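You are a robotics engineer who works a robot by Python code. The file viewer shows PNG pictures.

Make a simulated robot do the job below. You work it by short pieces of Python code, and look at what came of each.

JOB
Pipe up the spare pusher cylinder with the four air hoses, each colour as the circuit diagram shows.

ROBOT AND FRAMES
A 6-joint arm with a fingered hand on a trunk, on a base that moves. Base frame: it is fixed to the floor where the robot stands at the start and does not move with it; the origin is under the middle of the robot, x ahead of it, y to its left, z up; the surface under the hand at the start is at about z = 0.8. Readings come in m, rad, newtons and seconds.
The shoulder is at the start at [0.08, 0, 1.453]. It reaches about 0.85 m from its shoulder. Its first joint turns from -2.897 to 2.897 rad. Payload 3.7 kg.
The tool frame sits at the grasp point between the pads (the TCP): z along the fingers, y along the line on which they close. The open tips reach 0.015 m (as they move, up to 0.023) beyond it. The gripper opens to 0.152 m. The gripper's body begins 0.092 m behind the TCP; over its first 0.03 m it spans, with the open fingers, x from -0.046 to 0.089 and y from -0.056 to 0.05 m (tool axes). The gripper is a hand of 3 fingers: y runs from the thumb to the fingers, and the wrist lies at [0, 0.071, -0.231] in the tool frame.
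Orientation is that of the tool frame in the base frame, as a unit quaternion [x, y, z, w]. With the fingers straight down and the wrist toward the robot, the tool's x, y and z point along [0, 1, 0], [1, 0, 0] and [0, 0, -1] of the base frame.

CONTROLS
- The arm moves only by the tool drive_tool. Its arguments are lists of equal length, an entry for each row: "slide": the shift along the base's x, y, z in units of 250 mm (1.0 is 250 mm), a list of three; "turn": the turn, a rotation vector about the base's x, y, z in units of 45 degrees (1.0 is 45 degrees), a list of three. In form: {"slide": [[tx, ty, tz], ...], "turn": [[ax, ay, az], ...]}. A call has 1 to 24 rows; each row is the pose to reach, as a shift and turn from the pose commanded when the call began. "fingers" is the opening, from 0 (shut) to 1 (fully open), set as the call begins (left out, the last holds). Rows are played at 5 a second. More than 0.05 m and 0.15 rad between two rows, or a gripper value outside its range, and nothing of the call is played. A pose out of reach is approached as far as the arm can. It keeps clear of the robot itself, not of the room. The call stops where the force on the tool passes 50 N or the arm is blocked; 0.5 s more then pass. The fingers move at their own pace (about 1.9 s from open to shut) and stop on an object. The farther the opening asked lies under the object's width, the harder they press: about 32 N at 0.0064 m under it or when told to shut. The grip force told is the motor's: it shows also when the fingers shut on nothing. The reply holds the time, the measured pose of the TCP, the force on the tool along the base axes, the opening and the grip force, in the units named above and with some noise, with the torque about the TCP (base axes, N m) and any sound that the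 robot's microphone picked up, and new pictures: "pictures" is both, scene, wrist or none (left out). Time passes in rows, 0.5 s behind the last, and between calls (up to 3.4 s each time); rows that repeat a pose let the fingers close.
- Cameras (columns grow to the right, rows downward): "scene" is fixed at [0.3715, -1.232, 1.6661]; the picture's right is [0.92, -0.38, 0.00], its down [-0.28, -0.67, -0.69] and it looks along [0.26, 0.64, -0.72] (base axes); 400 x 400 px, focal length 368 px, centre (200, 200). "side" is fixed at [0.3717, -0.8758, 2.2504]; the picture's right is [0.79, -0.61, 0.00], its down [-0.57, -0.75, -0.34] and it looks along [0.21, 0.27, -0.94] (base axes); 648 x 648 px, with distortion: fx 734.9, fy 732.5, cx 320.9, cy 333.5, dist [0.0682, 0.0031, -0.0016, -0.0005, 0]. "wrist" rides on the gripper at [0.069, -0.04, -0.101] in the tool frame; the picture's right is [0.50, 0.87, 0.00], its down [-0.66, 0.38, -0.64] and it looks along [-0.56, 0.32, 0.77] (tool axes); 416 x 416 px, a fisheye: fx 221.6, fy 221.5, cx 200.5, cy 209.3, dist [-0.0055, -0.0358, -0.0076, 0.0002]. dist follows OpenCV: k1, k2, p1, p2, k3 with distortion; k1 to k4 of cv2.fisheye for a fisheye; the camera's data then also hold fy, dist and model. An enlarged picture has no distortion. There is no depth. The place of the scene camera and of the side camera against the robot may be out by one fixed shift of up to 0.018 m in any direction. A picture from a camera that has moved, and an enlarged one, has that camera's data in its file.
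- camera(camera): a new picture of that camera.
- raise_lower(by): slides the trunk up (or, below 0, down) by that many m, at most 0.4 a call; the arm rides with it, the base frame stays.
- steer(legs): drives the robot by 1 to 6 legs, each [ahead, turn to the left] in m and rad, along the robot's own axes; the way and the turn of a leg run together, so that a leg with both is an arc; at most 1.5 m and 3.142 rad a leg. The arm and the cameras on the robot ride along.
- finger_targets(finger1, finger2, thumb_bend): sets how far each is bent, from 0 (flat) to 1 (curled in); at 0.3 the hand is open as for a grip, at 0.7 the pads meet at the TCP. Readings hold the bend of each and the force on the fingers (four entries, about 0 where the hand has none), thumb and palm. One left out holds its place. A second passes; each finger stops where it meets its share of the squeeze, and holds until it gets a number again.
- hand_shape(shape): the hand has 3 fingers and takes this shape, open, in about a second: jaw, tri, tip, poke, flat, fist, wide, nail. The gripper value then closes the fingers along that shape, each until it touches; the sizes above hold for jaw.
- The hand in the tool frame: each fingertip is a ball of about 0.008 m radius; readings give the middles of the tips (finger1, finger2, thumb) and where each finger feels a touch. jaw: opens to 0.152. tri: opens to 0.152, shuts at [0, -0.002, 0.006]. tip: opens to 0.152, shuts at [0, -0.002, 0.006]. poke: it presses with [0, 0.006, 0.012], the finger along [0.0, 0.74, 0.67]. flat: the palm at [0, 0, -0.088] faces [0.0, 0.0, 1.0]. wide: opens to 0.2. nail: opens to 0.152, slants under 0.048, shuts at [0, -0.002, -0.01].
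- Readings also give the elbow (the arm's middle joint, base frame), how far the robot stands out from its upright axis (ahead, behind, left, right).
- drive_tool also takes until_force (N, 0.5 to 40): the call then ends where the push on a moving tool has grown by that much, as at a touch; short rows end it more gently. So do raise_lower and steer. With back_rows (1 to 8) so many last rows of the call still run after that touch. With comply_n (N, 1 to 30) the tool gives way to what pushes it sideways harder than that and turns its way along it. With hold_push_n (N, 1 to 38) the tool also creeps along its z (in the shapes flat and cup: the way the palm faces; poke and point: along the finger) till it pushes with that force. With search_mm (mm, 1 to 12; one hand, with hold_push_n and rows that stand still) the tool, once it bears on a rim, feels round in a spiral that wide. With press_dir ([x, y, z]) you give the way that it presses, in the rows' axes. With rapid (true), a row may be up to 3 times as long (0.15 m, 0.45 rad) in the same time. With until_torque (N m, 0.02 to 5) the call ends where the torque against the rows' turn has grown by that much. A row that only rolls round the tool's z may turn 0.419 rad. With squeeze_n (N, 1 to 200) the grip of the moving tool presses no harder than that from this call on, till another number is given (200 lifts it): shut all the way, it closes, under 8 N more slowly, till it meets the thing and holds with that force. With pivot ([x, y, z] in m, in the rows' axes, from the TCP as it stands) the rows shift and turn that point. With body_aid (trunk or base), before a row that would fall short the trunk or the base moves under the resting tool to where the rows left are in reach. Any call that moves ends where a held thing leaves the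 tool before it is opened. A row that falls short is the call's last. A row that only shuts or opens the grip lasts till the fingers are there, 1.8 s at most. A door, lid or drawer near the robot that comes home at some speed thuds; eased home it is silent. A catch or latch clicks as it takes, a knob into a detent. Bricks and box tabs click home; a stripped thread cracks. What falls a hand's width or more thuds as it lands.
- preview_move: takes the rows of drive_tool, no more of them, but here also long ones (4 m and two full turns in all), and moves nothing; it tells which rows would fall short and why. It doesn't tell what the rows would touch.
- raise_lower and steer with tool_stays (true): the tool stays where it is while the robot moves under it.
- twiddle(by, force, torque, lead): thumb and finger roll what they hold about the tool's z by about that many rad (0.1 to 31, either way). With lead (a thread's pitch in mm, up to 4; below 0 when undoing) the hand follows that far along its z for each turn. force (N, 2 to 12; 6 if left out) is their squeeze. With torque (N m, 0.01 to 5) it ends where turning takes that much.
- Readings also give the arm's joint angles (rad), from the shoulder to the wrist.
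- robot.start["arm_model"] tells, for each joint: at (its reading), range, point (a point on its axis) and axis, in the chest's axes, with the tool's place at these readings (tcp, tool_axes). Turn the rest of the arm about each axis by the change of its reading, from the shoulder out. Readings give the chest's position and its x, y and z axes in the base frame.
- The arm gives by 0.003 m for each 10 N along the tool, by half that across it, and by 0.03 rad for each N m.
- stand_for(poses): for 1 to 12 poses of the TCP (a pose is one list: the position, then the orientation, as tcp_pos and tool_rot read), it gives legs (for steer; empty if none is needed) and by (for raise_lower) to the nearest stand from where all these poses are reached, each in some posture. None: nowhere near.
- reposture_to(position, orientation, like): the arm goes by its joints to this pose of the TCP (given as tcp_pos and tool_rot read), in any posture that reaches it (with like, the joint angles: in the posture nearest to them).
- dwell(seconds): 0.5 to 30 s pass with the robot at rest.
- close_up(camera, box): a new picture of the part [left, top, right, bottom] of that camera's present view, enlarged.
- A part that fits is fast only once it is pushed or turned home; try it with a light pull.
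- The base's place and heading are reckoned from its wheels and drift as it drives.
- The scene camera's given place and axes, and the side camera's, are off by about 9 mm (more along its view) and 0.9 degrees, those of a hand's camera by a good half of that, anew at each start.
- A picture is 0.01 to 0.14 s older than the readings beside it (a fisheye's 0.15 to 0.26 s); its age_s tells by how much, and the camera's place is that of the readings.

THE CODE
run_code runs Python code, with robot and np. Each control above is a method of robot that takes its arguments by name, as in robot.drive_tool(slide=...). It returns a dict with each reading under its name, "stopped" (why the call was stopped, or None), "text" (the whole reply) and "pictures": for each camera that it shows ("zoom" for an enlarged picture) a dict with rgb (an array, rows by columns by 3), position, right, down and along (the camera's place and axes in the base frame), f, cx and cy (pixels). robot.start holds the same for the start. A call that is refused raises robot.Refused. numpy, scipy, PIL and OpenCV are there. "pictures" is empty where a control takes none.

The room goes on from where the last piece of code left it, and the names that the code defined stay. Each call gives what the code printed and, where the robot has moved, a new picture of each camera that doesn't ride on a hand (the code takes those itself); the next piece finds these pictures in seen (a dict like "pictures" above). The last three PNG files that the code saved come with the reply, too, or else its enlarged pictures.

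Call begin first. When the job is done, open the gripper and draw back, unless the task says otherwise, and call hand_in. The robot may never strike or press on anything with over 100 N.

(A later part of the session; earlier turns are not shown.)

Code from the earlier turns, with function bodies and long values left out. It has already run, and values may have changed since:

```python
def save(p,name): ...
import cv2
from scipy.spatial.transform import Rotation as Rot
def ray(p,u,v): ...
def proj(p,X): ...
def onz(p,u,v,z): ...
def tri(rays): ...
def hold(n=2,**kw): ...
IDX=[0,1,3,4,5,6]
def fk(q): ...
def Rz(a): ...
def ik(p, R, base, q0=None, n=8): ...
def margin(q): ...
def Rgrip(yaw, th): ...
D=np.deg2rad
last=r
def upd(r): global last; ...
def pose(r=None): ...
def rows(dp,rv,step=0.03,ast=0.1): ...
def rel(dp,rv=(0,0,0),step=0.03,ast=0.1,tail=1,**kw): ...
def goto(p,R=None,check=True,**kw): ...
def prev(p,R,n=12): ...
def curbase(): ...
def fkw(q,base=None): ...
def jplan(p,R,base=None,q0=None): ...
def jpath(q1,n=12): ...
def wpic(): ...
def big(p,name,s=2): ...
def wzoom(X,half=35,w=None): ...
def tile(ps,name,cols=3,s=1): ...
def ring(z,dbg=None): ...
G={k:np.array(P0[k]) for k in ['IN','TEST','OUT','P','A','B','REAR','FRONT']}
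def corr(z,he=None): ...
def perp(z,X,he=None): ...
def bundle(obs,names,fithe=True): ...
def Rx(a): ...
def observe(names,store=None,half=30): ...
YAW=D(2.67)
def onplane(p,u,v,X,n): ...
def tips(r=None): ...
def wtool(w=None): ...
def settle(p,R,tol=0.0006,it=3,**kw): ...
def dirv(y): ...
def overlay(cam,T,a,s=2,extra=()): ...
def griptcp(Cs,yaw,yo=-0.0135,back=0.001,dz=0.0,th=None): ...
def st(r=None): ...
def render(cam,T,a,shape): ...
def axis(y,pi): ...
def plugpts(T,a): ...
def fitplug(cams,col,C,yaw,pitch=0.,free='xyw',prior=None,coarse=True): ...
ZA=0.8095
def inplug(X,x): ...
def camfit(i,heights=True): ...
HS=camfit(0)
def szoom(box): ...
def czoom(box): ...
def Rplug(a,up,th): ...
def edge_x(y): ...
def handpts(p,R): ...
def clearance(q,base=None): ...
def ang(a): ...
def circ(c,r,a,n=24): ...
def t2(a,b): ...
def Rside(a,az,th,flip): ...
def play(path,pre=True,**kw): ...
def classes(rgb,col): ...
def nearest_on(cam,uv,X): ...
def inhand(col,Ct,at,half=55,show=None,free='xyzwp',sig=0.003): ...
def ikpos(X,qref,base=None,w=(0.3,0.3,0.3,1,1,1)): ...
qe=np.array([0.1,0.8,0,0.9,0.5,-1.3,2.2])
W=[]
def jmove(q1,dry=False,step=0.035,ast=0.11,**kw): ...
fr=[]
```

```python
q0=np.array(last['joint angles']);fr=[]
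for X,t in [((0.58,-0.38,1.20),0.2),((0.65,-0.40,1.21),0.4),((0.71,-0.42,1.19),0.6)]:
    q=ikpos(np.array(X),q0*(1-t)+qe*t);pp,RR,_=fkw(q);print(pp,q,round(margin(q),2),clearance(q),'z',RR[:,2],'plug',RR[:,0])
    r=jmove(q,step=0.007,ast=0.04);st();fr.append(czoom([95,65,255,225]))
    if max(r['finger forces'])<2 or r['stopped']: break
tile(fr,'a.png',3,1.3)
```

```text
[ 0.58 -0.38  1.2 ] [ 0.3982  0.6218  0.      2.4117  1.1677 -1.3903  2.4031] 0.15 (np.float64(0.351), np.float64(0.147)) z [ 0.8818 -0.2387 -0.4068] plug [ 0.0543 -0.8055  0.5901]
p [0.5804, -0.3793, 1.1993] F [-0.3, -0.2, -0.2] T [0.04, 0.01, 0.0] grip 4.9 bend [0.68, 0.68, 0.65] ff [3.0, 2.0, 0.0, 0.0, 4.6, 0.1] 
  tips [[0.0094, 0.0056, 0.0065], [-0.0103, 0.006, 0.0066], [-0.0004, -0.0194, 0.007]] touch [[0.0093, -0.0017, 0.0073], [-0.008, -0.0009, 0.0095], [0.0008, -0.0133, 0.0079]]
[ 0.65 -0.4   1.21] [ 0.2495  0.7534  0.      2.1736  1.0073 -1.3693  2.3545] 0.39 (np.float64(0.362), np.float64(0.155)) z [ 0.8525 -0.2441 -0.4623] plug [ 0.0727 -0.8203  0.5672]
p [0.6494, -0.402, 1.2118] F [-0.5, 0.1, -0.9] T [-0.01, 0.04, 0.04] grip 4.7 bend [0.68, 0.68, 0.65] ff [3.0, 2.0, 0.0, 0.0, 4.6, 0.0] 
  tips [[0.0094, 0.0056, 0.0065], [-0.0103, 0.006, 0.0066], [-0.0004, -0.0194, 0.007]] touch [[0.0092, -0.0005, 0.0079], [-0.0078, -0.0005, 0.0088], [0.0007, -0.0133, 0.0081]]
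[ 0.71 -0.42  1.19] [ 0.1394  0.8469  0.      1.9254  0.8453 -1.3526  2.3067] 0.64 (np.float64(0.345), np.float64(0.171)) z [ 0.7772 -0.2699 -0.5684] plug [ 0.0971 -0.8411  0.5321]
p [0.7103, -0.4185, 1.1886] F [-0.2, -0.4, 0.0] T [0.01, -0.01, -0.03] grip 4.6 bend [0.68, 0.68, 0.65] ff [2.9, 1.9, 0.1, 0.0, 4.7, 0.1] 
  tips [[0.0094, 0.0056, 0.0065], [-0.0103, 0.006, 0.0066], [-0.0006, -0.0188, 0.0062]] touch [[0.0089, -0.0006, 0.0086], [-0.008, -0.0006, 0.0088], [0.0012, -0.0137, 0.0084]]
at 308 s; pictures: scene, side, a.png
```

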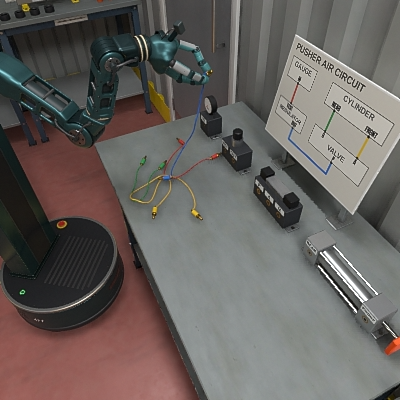

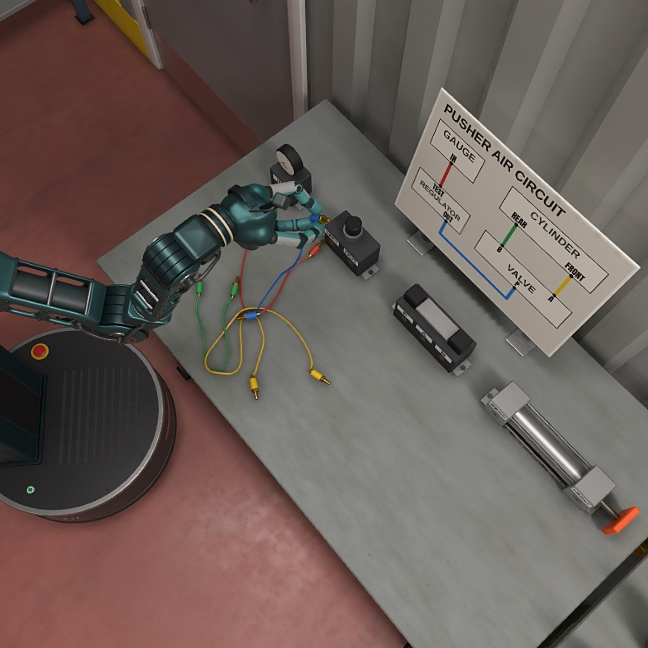

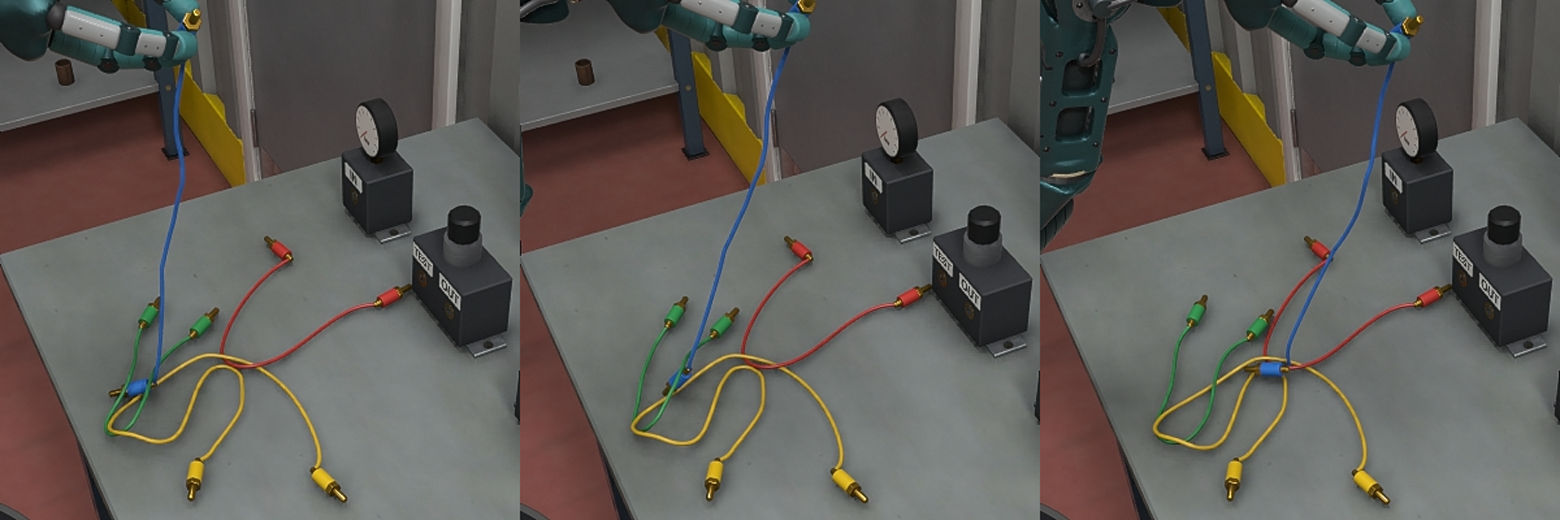

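```python
q0=np.array(last['joint angles'])
q=ikpos(np.array((0.66,-0.42,1.30)),q0);r=jmove(q,step=0.008,ast=0.04)
q=ikpos(np.array((0.69,-0.55,1.30)),q);print(q,fkw(q)[0]);r=jmove(q,step=0.008,ast=0.04);st()
save(szoom([165,195,365,415]),'a.png')
def RB(yaw,th=0.):
    # thumb+finger2 pinch, finger1 behind; plug along yaw; hand leans back by th
    return Rz(yaw)@Rot.from_rotvec([0,-th,0]).as_matrix()@Rgrip(D(30),0)
for th in [0,10]:
 for dz in [0.35,0.43,0.51]:
    print('th',th,'dz',dz,' cols dy=',np.round(np.arange(-0.3,0.51,0.1),1))
    for dx in [-0.62,-0.58,-0.54,-0.48,-0.4,-0.3]:
        row=[]
        for dy in np.arange(-0.3,0.51,0.1):
            h=np.arctan2(0.06-dy,-dx)
            base=(dx-0.08*np.cos(h),dy-0.08*np.sin(h),h,dz)
            s=ik((0,0,0),RB(0,D(th)),base,q0=[0,0.7,0,1.1,-0.5,-1.3,-2.1],n=2)
            row.append('%4.2f'%max(margin(q) for q in s) if s else '  - ')
        print('%5.2f'%dx,' '.join(row))
```

```text
[ 0.2927  1.181   0.      1.584   0.8054 -1.3033  2.2857] [ 0.69 -0.55  1.3 ]
p [0.6902, -0.548, 1.3009] F [0.0, 1.5, -1.8] T [0.0, 0.01, 0.01] grip 4.9 bend [0.68, 0.68, 0.65] ff [3.0, 1.9, 0.0, 0.0, 4.7, 0.0] 
  tips [[0.0094, 0.0056, 0.0065], [-0.0103, 0.006, 0.0066], [-0.0006, -0.0188, 0.0062]] touch [[0.0088, -0.0016, 0.0077], [-0.0082, -0.0012, 0.0087], [0.0007, -0.0132, 0.0083]]
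th 0 dz 0.35  cols dy= [-0.3 -0.2 -0.1  0.   0.1  0.2  0.3  0.4  0.5]
-0.62   -    -    -  0.51 0.55   -    -    -    - 
-0.58   -    -  0.38 0.40 0.49 0.63 0.28   -    - 
-0.54   -  0.26 0.23 0.27 0.36 0.50 0.45   -    - 
-0.48 0.16 0.06 0.07 0.13 0.23 0.35 0.33 0.26   - 
-0.40   -    -    -    -  0.09 0.21 0.21 0.11 0.04
-0.30   -    -    -    -    -  0.09 0.06   -    - 
th 0 dz 0.43  cols dy= [-0.3 -0.2 -0.1  0.   0.1  0.2  0.3  0.4  0.5]
-0.62   -    -    -    -    -    -    -    -    - 
-0.58   -    -  0.46 0.61 0.71 0.58   -    -    - 
-0.54   -  0.45 0.42 0.47 0.57 0.65 0.58   -    - 
-0.48 0.28 0.24 0.25 0.33 0.43 0.54 0.42 0.35   - 
-0.40 0.07 0.04 0.09 0.19 0.32 0.43 0.28 0.16 0.10
-0.30   -    -    -  0.08 0.25 0.29 0.12   -    - 
th 0 dz 0.51  cols dy= [-0.3 -0.2 -0.1  0.   0.1  0.2  0.3  0.4  0.5]
-0.62   -    -    -    -    -    -    -    -    - 
-0.58   -    -    -    -    -    -    -    -    - 
-0.54   -    -  0.53 0.71 0.82 0.63   -    -    - 
-0.48   -  0.48 0.47 0.55 0.67 0.67 0.54   -    - 
-0.40 0.31 0.24 0.30 0.42 0.56 0.54 0.37 0.24   - 
-0.30 0.04 0.04 0.15 0.33 0.53 0.40 0.18 0.01   - 
th 10 dz 0.35  cols dy= [-0.3 -0.2 -0.1  0.   0.1  0.2  0.3  0.4  0.5]
-0.62   -    -  0.54 0.57 0.66 0.74   -    -    - 
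-0.58   -  0.42 0.39 0.44 0.53 0.65 0.55   -    - 
-0.54 0.42 0.27 0.28 0.34 0.44 0.56 0.46 0.38   - 
-0.48 0.15 0.12 0.15 0.22 0.32 0.44 0.37 0.26   - 
-0.40   -    -  0.00 0.09 0.20 0.32 0.26 0.14 0.03
-0.30   -    -    -    -  0.05 0.17 0.12 0.00   - 
th 10 dz 0.43  cols dy= [-0.3 -0.2 -0.1  0.   0.1  0.2  0.3  0.4  0.5]
-0.62   -    -  0.33 0.72 0.74 0.50   -    -    - 
-0.58   -  0.32 0.58 0.64 0.74 0.76 0.58   -    - 
-0.54   -  0.45 0.46 0.54 0.65 0.68 0.55   -    - 
-0.48 0.33 0.28 0.33 0.42 0.54 0.59 0.44 0.31   - 
-0.40 0.10 0.11 0.19 0.32 0.46 0.48 0.31 0.16 0.02
-0.30   -    -  0.04 0.23 0.23 0.34 0.14   -    - 
th 10 dz 0.51  cols dy= [-0.3 -0.2 -0.1  0.   0.1  0.2  0.3  0.4  0.5]
-0.62   -    -    -    -    -    -    -    -    - 
-0.58   -    -  0.40 0.74 0.77 0.54   -    -    - 
-0.54   -  0.26 0.68 0.76 0.88 0.83 0.56   -    - 
-0.48   -  0.49 0.53 0.64 0.78 0.71 0.53 0.43   - 
-0.40 0.31 0.30 0.39 0.55 0.71 0.59 0.37 0.19   - 
-0.30 0.07 0.10 0.24 0.48 0.47 0.42 0.15   -    -
at 318 s; pictures: scene, side, a.png
```

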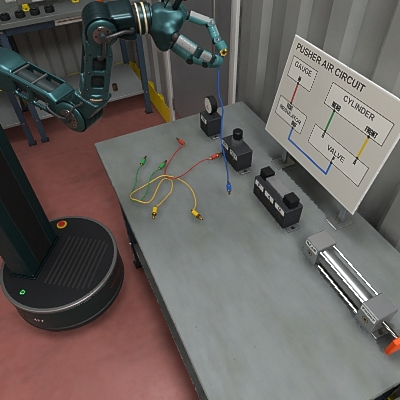

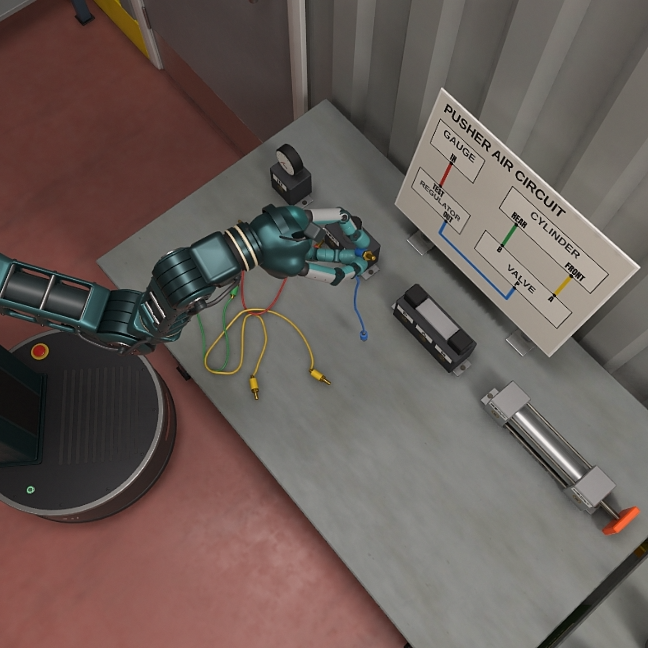

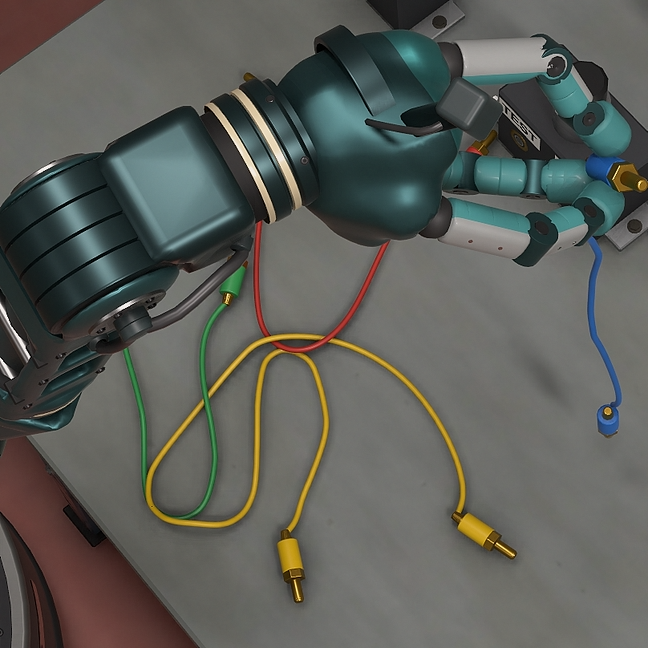

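```python
def legs_to(x,y,h):
    x0,y0,h0=last['robot x, y, heading'];d=np.hypot(x-x0,y-y0);a=np.arctan2(y-y0,x-x0)
    wrap=lambda t:(t+np.pi)%(2*np.pi)-np.pi
    return [[0,float(wrap(a-h0))],[float(d),0],[0,float(wrap(h-a))]]
q=ikpos(np.array((0.66,-0.56,1.31)),np.array(last['joint angles']));r=jmove(q,step=0.008,ast=0.04)
lg=legs_to(0.125,-0.37,0.047);print(lg)
r=upd(robot.steer(legs=lg,tool_stays=True));print(r['text'])
```

```text
[[0, -0.9613361734858605], [0.28987976817984384, 0], [0, 1.5943361734858605]]
time: 350.3
tcp_pos: [0.6621, -0.5554, 1.3087]
tool_rot: [0.653, -0.564, 0.502, -0.061]
ft_force: [0.0, -0.6, -1.1]
ft_torque: [0.02, -0.01, 0.02]
opening: 0.0116
gripper_force: 4.4
shape: fingers
bend: [0.68, 0.68, 0.65]
finger forces: [2.9, 1.7, 0.0, 0.0, 4.3, 0.0]
fingertips: [[0.0094, 0.0056, 0.0065], [-0.0098, 0.0046, 0.0071], [-0.0006, -0.0188, 0.0062]]
touch: [[0.0091, -0.0007, 0.0079], [-0.0079, -0.001, 0.009], [0.0013, -0.0131, 0.0074]]
joint angles: [0.428, 1.087, 0.0, 2.365, 0.26, -1.831, 2.594]
elbow: [0.489, -0.4854, 1.1163]
trunk travel left (down, up): [-0.604, 0.236]
robot x, y, heading: [0.1176, -0.3618, 0.035]
stands out: [0.568, 0.268, 0.304, 0.304]
chest position: [0.1151, -0.3657, 1.2433]
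chest axes: [[0.9995, 0.0318, 0.0], [-0.0318, 0.9995, 0.0002], [0.0, -0.0002, 1.0]]
at 350 s; pictures: scene, side
```

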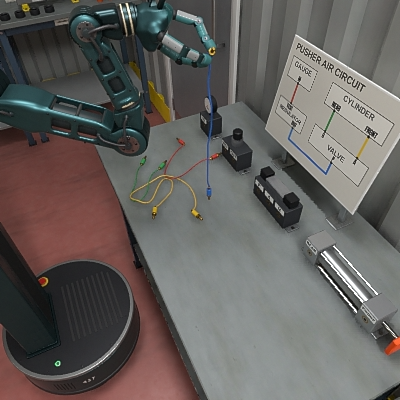

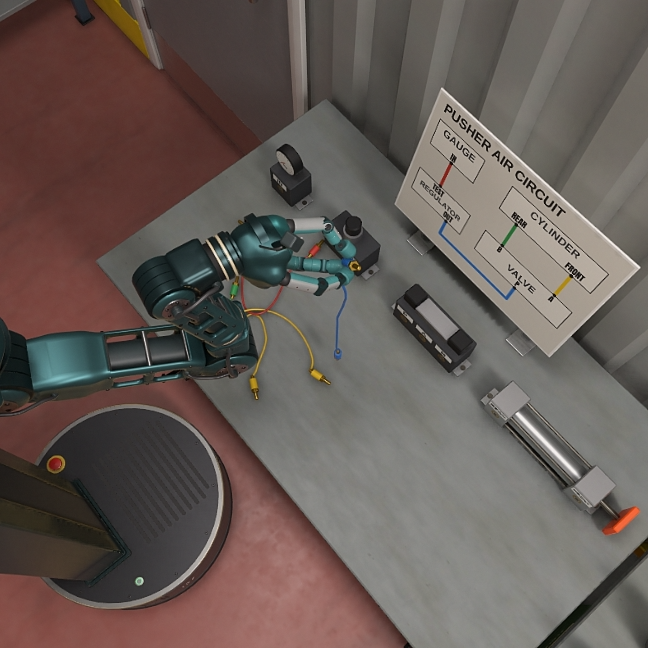

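```python
r=upd(robot.steer(legs=[[0.038,0]],tool_stays=True,until_force=10));print(r['robot x, y, heading'],r['tcp_pos'],r['joint angles'])
upd(robot.dwell(seconds=2))
s1=szoom([310,325,370,385]);c1=czoom([185,170,230,215]);tile([s1,cv2.resize(c1['rgb'],None,fx=1.6,fy=1.6,interpolation=cv2.INTER_CUBIC)],'a.png')
for psi in [-300,-270,-240,-210,-180]:
    for X in [(0.72,-0.47,0.82)]:
        s=ik(X,Rgrip(D(psi),0),curbase(),n=5);print(psi,[(np.round(q[IDX],1).tolist(),round(float(margin(q)),2)) for q in s])
```

```text
[0.1536, -0.3682, 0.036] [0.661, -0.5547, 1.3098] [0.494, 1.117, 0.0, 2.484, 0.344, -1.963, 2.665]
-300 [([0.2, 0.5, 1.6, -0.2, -1.4, -2.8], 0.17)]
-270 [([0.3, 0.5, 1.6, 0.2, -1.4, 2.9], 0.09)]
-240 [([0.4, 0.5, 1.5, 0.5, -1.5, 2.4], 0.48)]
-210 []
-180 [([0.4, 0.7, 1.1, 0.7, -2.0, 1.5], 0.01)]
at 355 s; pictures: scene, side, a.png
```

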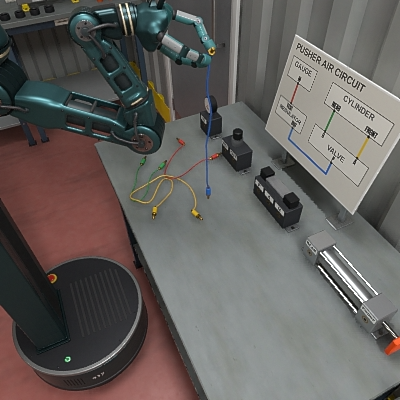

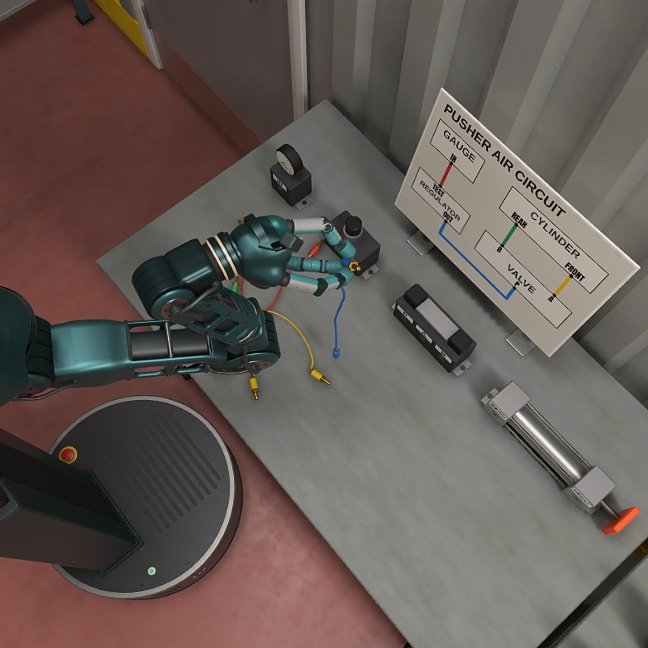

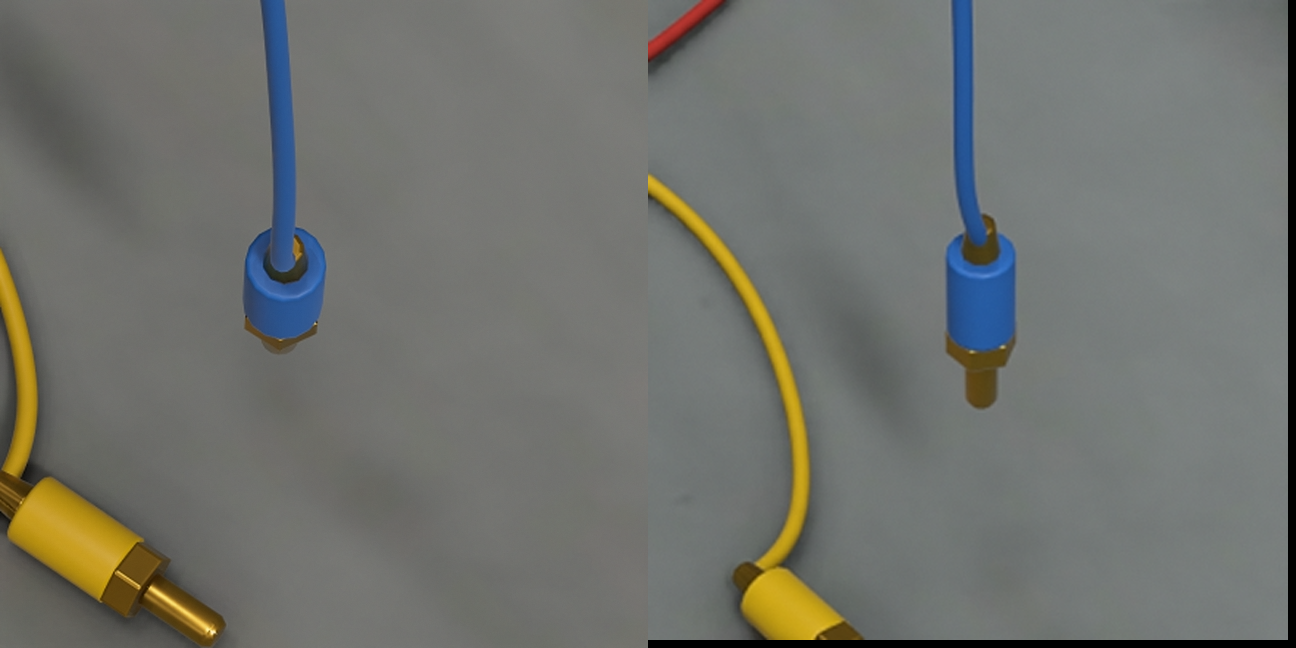

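```python
Bd,e=t2((287,250),(985,222));Td,e2=t2((279,340),(981,400));print(Bd,e,Td,e2,last['tcp_pos'])
for psi in [-215,-200,-185]:
  for cz in [1.28,1.33,1.38]:
    b=list(curbase());b[3]=cz
    s=ik((0.71,-0.46,0.82),Rgrip(D(psi),0),b,q0=[0.4,0.7,0,1.1,0.7,-1.8,1.5],n=2);print(psi,cz,[(np.round(q[IDX],1).tolist(),round(float(margin(q)),2)) for q in s])
```

```text
[ 0.6738 -0.5428  0.9179] [0.0002, 0.0002] [ 0.6734 -0.5423  0.8658] [0.0002, 0.0002] [0.6608, -0.5552, 1.3102]
-215 1.28 [([0.4, 0.5, 1.3, 0.7, -1.6, 2.0], 0.36)]
-215 1.33 [([0.4, 0.5, 1.2, 0.7, -1.5, 1.9], 0.5)]
-215 1.38 [([0.4, 0.5, 1.0, 0.7, -1.3, 1.7], 0.67)]
-200 1.28 [([0.4, 0.6, 1.2, 0.7, -1.8, 1.7], 0.24)]
-200 1.33 [([0.4, 0.6, 1.1, 0.7, -1.6, 1.6], 0.38)]
-200 1.38 [([0.4, 0.6, 0.8, 0.7, -1.5, 1.5], 0.55)]
-185 1.28 [([0.4, 0.7, 1.1, 0.7, -1.9, 1.5], 0.12)]
-185 1.33 [([0.4, 0.7, 0.9, 0.7, -1.7, 1.4], 0.27)]
-185 1.38 [([0.4, 0.7, 0.6, 0.7, -1.5, 1.2], 0.48)]
at 355 s; pictures: none, as the robot has not moved
```

```python
r=upd(robot.raise_lower(by=1.36-last['chest position'][2],tool_stays=True));print(r['tcp_pos'],r['joint angles'])
Rl=Rgrip(D(-190),0);qe=jplan((0.715,-0.455,0.86),Rl,q0=[0.4,0.7,0,0.9,0.7,-1.7,1.4]);print(qe)
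q0=np.array(last['joint angles'])
for X,t in [((0.75,-0.63,1.29),0.2),((0.75,-0.63,1.243),0.25),((0.68,-0.63,1.19),0.3),((0.62,-0.625,1.10),0.45),((0.63,-0.56,0.99),0.65),((0.67,-0.48,0.91),0.85)]:
    q=ikpos(np.array(X),q0*(1-t)+qe*t);print(fkw(q)[0],q,round(margin(q),2),clearance(q))
    if min(clearance(q))<0.05: break
    r=jmove(q,step=0.009,ast=0.05)
    if r is None or r['stopped']: break
    if X[2]==1.29: upd(robot.dwell(seconds=2))
r=jmove(qe,step=0.009,ast=0.05);st()
tile([czoom([135,125,275,265])],'a.png',1,2);big(wpic(),'b.png')
```

```text
[0.6608, -0.5552, 1.31] [0.494, 0.942, 0.0, 2.559, 0.332, -1.869, 2.628]
[ 0.3667  0.6617  0.      1.2274  0.7399 -1.9148  1.6613]
[ 0.75 -0.63  1.29] [ 0.547   1.1404  0.      1.8832  0.4056 -1.8138  2.4121] 0.19 (np.float64(0.451), np.float64(0.302))
[ 0.75  -0.63   1.243] [ 0.5489  1.0656  0.      1.8688  0.4262 -1.8257  2.3661] 0.18 (np.float64(0.408), np.float64(0.278))
[ 0.68 -0.63  1.19] [ 0.6188  0.7995  0.      2.2476  0.4495 -1.8571  2.3396] 0.15 (np.float64(0.351), np.float64(0.2))
[ 0.62  -0.625  1.1  ] [ 0.6975  0.5135  0.      2.4156  0.5148 -1.8571  2.212 ] 0.15 (np.float64(0.263), np.float64(0.138))
[ 0.63 -0.56  0.99] [ 0.5944  0.3355  0.      2.2732  0.5987 -1.8571  2.019 ] 0.15 (np.float64(0.164), np.float64(0.119))
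[ 0.67 -0.48  0.91] [ 0.4338  0.3483  0.      1.9515  0.6921 -1.8571  1.8316] 0.15 (np.float64(0.094), np.float64(0.115))
p [0.7148, -0.4544, 0.8593] F [0.4, 0.1, 0.1] T [0.02, 0.02, 0.0] grip 3.9 bend [0.68, 0.68, 0.65] ff [2.5, 1.5, 0.0, 0.1, 4.1, 0.1] 
  tips [[0.0094, 0.0056, 0.0065], [-0.0091, 0.0059, 0.0074], [-0.0006, -0.0188, 0.0062]] touch [[0.0091, 0.0001, 0.0084], [-0.0074, -0.0012, 0.0087], [0.0013, -0.0137, 0.008]]
at 384 s; pictures: scene, side, a.png, b.png
```

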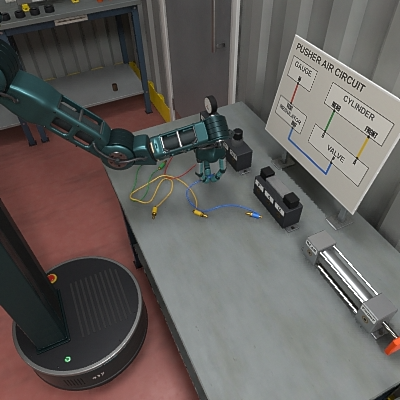

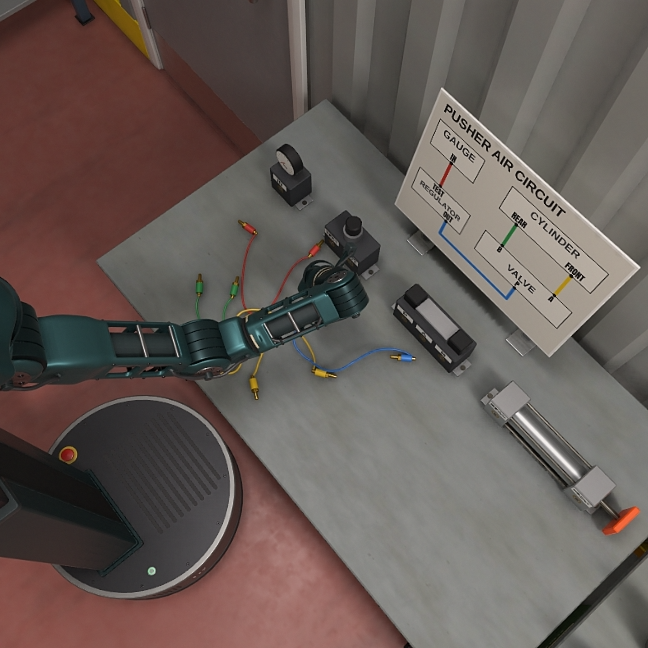

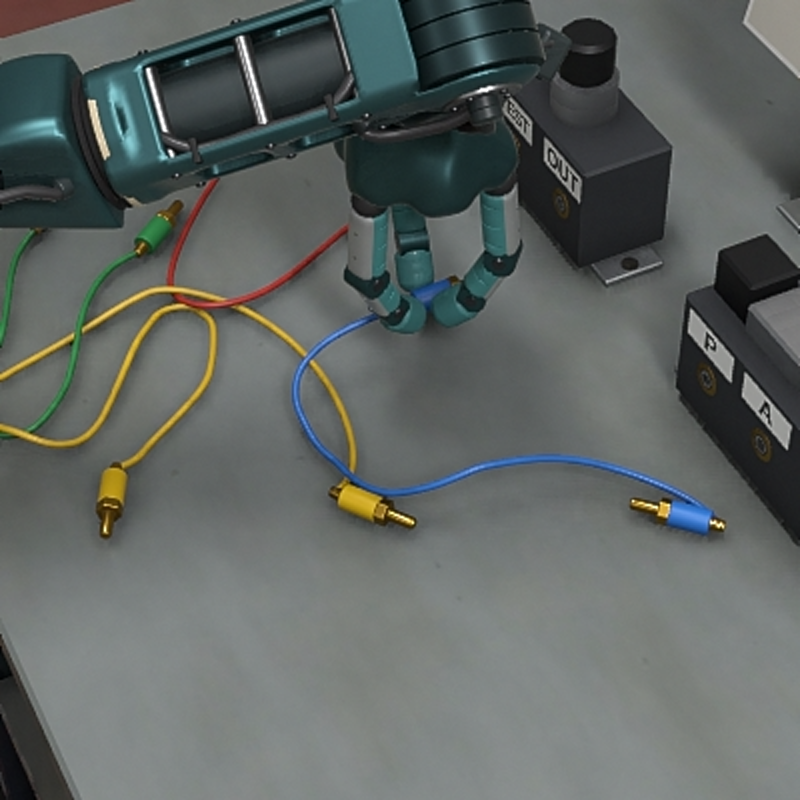

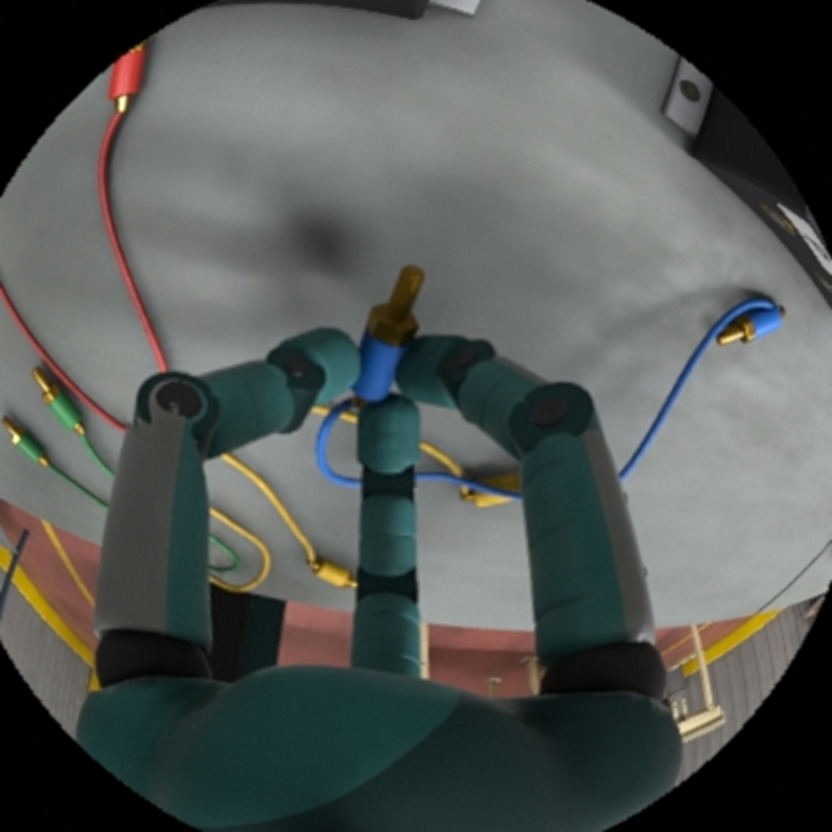

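```python
settle(np.array([0.715,-0.455,0.8205]),Rl,step=0.006);st()
upd(robot.finger_targets(thumb_bend=0.62));upd(robot.finger_targets(finger1=0.67,finger2=0.67,thumb_bend=0.57));st()
rel((0,0,0.04),step=0.01)
q=np.array(last['joint angles']);q1=jplan((0.69,-0.47,0.93),RB(YAW),q0=[0.1,0.6,0,1.2,-0.4,-1.3,-2.1]);print(q1)
qm=(q+q1)/2;qm[3]+=0.15
for a_,b_ in [(q,qm),(qm,q1)]:
    for i in np.linspace(0,1,5)[1:]: print(fkw(a_+(b_-a_)*i)[0],clearance(a_+(b_-a_)*i))
```

```text
p [0.7146, -0.4551, 0.8184] F [-0.26, 0.3, -0.18] T [-0.01, 0.01, -0.03] grip 4.5 bend [0.68, 0.68, 0.65] ff [2.5, 1.5, 0.0, 0.1, 4.1, 0.1] 
  tips [[0.0094, 0.0056, 0.0065], [-0.0091, 0.0059, 0.0074], [-0.0006, -0.0188, 0.0062]] touch [[0.0088, 0.0005, 0.0088], [-0.008, -0.0011, 0.009], [0.0007, -0.0129, 0.0072]]
p [0.7146, -0.455, 0.8186] F [0.25, 0.14, -0.19] T [0.0, 0.03, 0.0] grip 0.1 bend [0.67, 0.67, 0.57] ff [0.0, 0.1, 0.1, 0.0, 0.1, 0.0] 
  tips [[0.012, 0.0072, 0.0067], [-0.0122, 0.0072, 0.007], [0.0004, -0.0336, 0.0079]] touch None
[ 0.1487  0.53    0.      1.7674 -0.5324 -1.7765 -2.5102]
[ 0.7703 -0.4781  0.8804] (np.float64(0.065), np.float64(0.159))
[ 0.815  -0.4801  0.9213] (np.float64(0.091), np.float64(0.156))
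[ 0.8388 -0.4623  0.9639] (np.float64(0.122), np.float64(0.152))
[ 0.8397 -0.4356  0.9944] (np.float64(0.148), np.float64(0.149))
[ 0.819  -0.4142  0.9793] (np.float64(0.14), np.float64(0.146))
[ 0.7835 -0.4107  0.9549] (np.float64(0.129), np.float64(0.142))
[ 0.7383 -0.4304  0.934 ] (np.float64(0.118), np.float64(0.139))
[ 0.69 -0.47  0.93] (np.float64(0.113), np.float64(0.136))
at 392 s; pictures: scene, side
```

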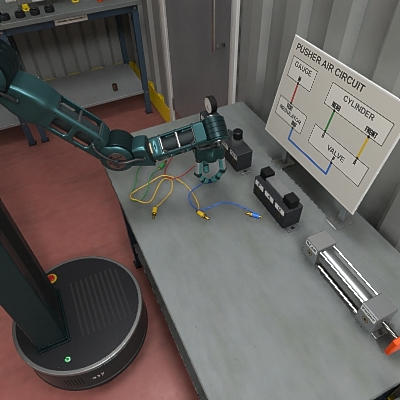

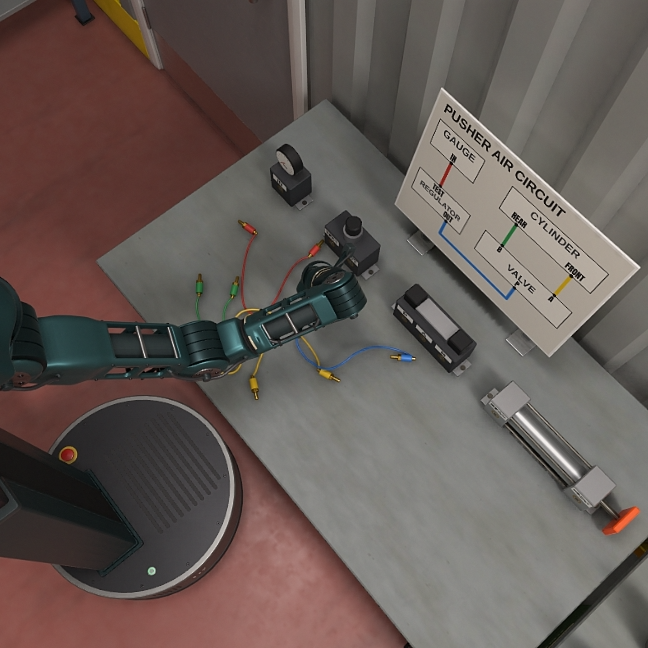

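```python
def spin(X1,R1,q1=None,Xm=None,dry=False,**kw):
    q0=np.array(last['joint angles'],float);X0=fkw(q0)[0]
    q1=jplan(X1,R1) if q1 is None else q1
    if q1 is None: print('no ik');return None
    n=int(max(6,np.abs(q1-q0).max()/0.07,np.linalg.norm(np.array(X1)-X0)/0.02));qs=[]
    for i in range(1,n+1):
        t=i/n;X=X0*(1-t)+np.array(X1)*t
        if Xm is not None: X=X+(np.array(Xm)-(X0+np.array(X1))/2)*min(1,np.sin(np.pi*t)*1.3)
        qs.append(ikpos(X,q0*(1-t)+q1*t) if i<n else q1)
    full=[];qq=q0
    for q in qs:
        m=int(np.ceil(max(np.abs(q-qq).max()/0.075,np.linalg.norm(fkw(q)[0]-fkw(qq)[0])/0.03,Rot.from_matrix(fkw(q)[1]@fkw(qq)[1].T).magnitude()/0.11,0.01)))
        full+=[qq+(q-qq)*(j+1)/m for j in range(m)];qq=q
    cl=np.array([clearance(q) for q in full]).min(0);xm=max(handpts(*fkw(q)[:2])[:,0].max() for q in full)
    print('spin n',len(full),'clear',cl,'max x',round(xm,3),'margin',round(margin(q1),2))
    if dry: return
    return play([fkw(q)[:2] for q in full],**kw)
rel((-0.02,0,0.04))
r=spin((0.67,-0.47,0.92),RB(YAW),q1=jplan((0.67,-0.47,0.92),RB(YAW),q0=q1),Xm=(0.69,-0.47,0.95));print(last['tcp_pos'],last['joint angles'])
ims=[]
for t in [(0.0,0.62,0.62),(0.3,0.62,0.62),(0.8,0.55,0.55),(0.9,0.55,0.55),(1.0,0.55,0.55)]:
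    r=upd(robot.finger_targets(finger1=t[0],finger2=t[1],thumb_bend=t[2]));r=upd(robot.dwell(seconds=1.0));print(t,r['bend'],r['fingertips'],r['finger forces']);ims.append(wpic())
tile(ims,'a.png',3)
```

```text
spin n 65 clear [0.069 0.111] max x 0.8 margin 0.22
[0.6692, -0.4703, 0.9194] [0.155, 0.464, 0.0, 1.845, -0.531, -1.787, -2.52]
(0.0, 0.62, 0.62) [0.04, 0.62, 0.62] [[0.0994, 0.0573, -0.0124], [-0.0203, 0.0128, 0.0075], [0.0007, -0.0238, 0.0059]] [0.0, 0.1, 0.0, 0.0, 0.0, 0.0]
(0.3, 0.62, 0.62) [0.3, 0.62, 0.62] [[0.0738, 0.0422, 0.0063], [-0.0203, 0.0128, 0.0075], [0.0007, -0.0238, 0.0059]] [0.0, 0.0, 0.0, 0.1, 0.1, 0.0]
(0.8, 0.55, 0.55) [0.8, 0.55, 0.55] [[-0.0073, -0.0046, -0.0094], [-0.0319, 0.0183, 0.0061], [0.0002, -0.0373, 0.0061]] [0.0, 0.0, 0.0, 0.0, 0.0, 0.0]
(0.9, 0.55, 0.55) [0.9, 0.55, 0.57] [[-0.0156, -0.0092, -0.028], [-0.0319, 0.0183, 0.0061], [0.0003, -0.0283, -0.0003]] [0.0, 0.1, 0.0, 0.0, 0.0, 0.0]
(1.0, 0.55, 0.55) [1.0, 0.55, 0.56] [[-0.0178, -0.0116, -0.0474], [-0.0319, 0.0183, 0.0061], [-0.0004, -0.0292, 0.0003]] [0.0, 0.1, 0.1, 0.0, 0.1, 0.1]
at 419 s; pictures: scene, side, a.png
```

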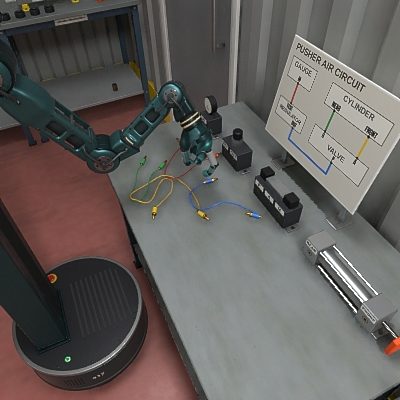

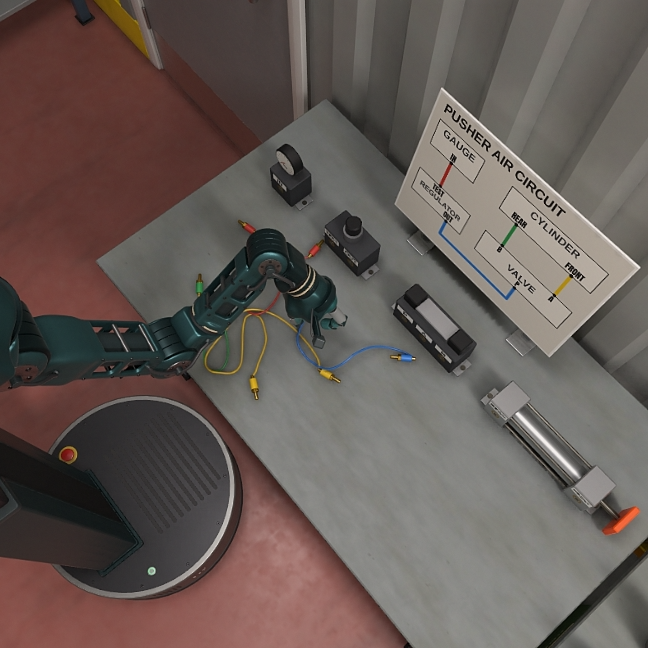

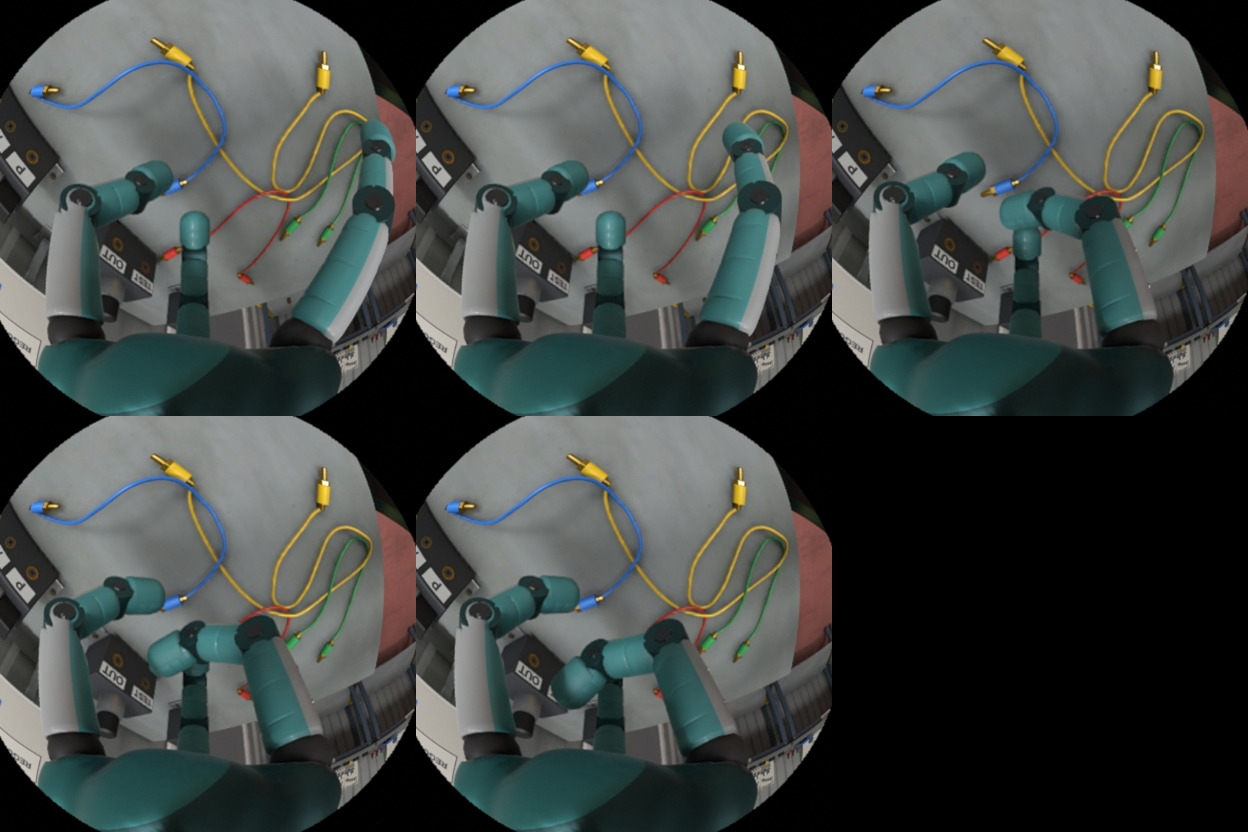

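```python
GW={k:v.copy() for k,v in G.items()}
def survey(views,names,fingers=0.8):
    ob=[]
    for X,R in views:
        q=jplan(X,R)
        if q is None or margin(q)<0.05: print('skip',X);continue
        r=goto(X,R,check=False,fingers=fingers);upd(robot.dwell(seconds=0.5))
        print(X,observe(names,ob))
    return ob
def solveports(ob):
    out={}
    for k in G:
        o=[z for z in ob if z['k']==k]
        if len(o)>=2:
            X,e=tri([ray(corr(z),*z['uv']) for z in o]);out[k]=X;print(k,X,'d',X-GW[k],e,'planez',[np.round(onz(corr(z),*z['uv'],0.842)[:2],4).tolist() for z in o])
    return out
robot.hand_shape(shape='jaw')
upd(robot.raise_lower(by=1.27-last['chest position'][2],tool_stays=True))
ob=survey([((0.70,-0.47,0.91),RB(YAW,D(20))),((0.71,-0.40,0.91),RB(YAW,D(20))),((0.71,-0.56,0.91),RB(YAW,D(20))),((0.70,-0.63,0.91),RB(YAW,D(20)))],['TEST','OUT','P','A','B'])
sol=solveports(ob)
tile(ob[:15],'a.png',5,0.5)
```

```text
(0.7, -0.47, 0.91) ['TEST', 'OUT', 'P']
(0.71, -0.4, 0.91) ['TEST', 'OUT']
(0.71, -0.56, 0.91) ['TEST', 'P', 'B']
(0.7, -0.63, 0.91) ['TEST', 'P', 'A']
TEST [ 0.8282 -0.3369  0.8417] d [ 0.0015 -0.0034 -0.0003] [0.0008, 0.0004, 0.0008, 0.001] planez [[0.8265, -0.3377], [0.8276, -0.3376], [0.8281, -0.336], [0.8288, -0.3377]]
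OUT [ 0.8284 -0.3979  0.8428] d [-0.0011 -0.0047  0.0007] [0.0004, 0.0004] planez [[0.8288, -0.3975], [0.8301, -0.3974]]
P [ 0.8371 -0.5618  0.8417] d [-0.0002 -0.0046 -0.0003] [0.001, 0.0007, 0.0004] planez [[0.8351, -0.5617], [0.8377, -0.5614], [0.8373, -0.5619]]
at 430 s; pictures: scene, side, a.png
```

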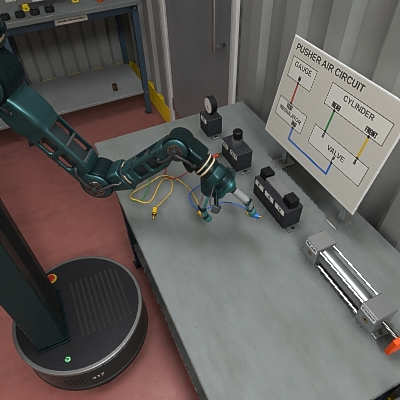

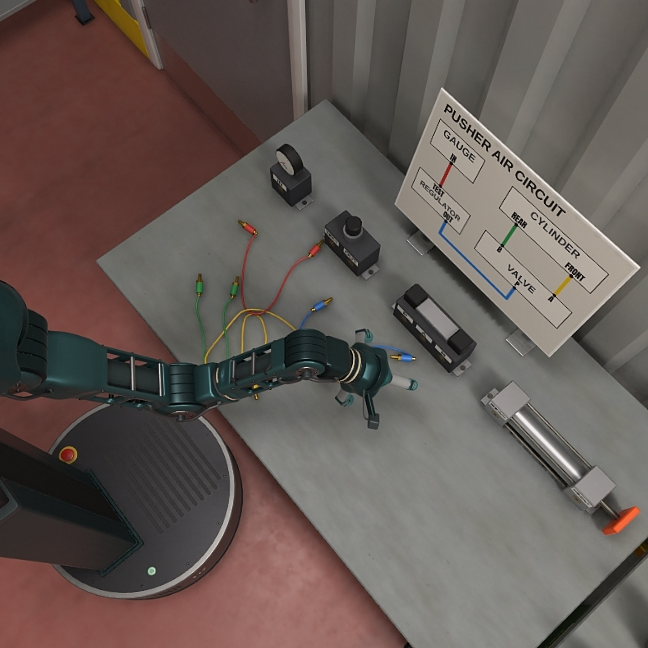

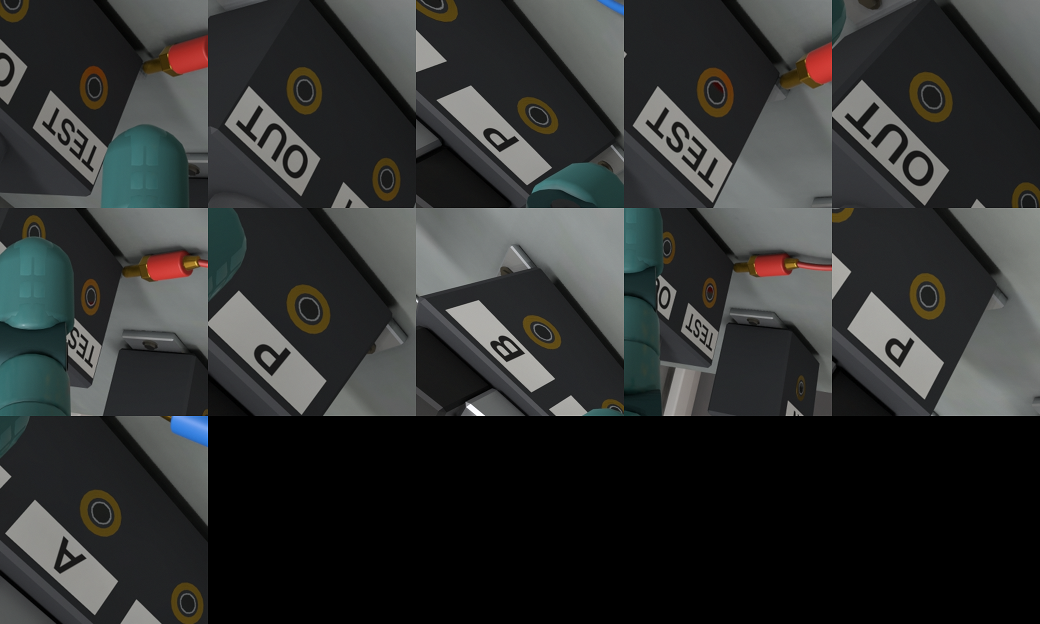

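```python
DR=np.array([0,-0.0043,0])
G={k:GW[k]+DR for k in GW}
FW=np.array([-0.866,-0.5,0]);PIN=FW*0.0082+[0,0,0.006]
THB=D(20)
def pinchpose(C,yaw,h,back=0.002,th=None):
    R=RB(yaw,THB if th is None else th);X=np.array(C)-dirv(yaw)*back;X[2]=h
    return X-R@PIN,R
def pre(b=0.615): 
    upd(robot.finger_targets(finger1=0.84,finger2=b,thumb_bend=b))
def measure(col,C,yaw,half=40,coarse=True):
    v=corr(wzoom(np.array(C),half));x,T,a=fitplug([v],col,np.r_[C[:2],ZA],yaw,coarse=coarse);return x,overlay(v,T,a,1.5,tips())
C0=onz(corr(robot.camera(camera='side')['pictures']['side'],HS),320,306,ZA)+DR;print(C0)
p,R=pinchpose(C0,0.0,0.86);goto(p,R,fingers=0.4);pre(0.56);upd(robot.dwell(seconds=0.5))
x,im1=measure('blue',C0,0.0);print(x,np.rad2deg(x[3]))
p,R=pinchpose(x[:3],x[3],0.835);settle(p,R);pre()
x,im2=measure('blue',x[:3],x[3],coarse=False);print(x,np.rad2deg(x[3]));st()
tile([im1,im2],'a.png')
```

```text
[ 0.7284 -0.4256  0.8095]
goto err [-0.0013  0.0014 -0.0008] 0.009 [0.031, 0.286, 0.0, 1.854, -0.604, -1.422, -2.114]
[ 0.7268 -0.4229  0.8095 -0.0746  0.    ] -4.27147262261158
[ 0.7268 -0.4244  0.8095 -0.0765  0.    ] -4.382448437811975
p [0.7166, -0.4226, 0.8377] F [-0.1, -0.38, 0.02] T [0.01, 0.0, -0.02] grip 0.1 bend [0.84, 0.61, 0.61] ff [0.0, 0.0, 0.0, 0.0, 0.0, 0.0] 
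  tips [[-0.0111, -0.0056, -0.0159], [-0.0223, 0.0127, 0.0056], [0.0, -0.0262, 0.0059]] touch None
at 438 s; pictures: scene, side, a.png
```

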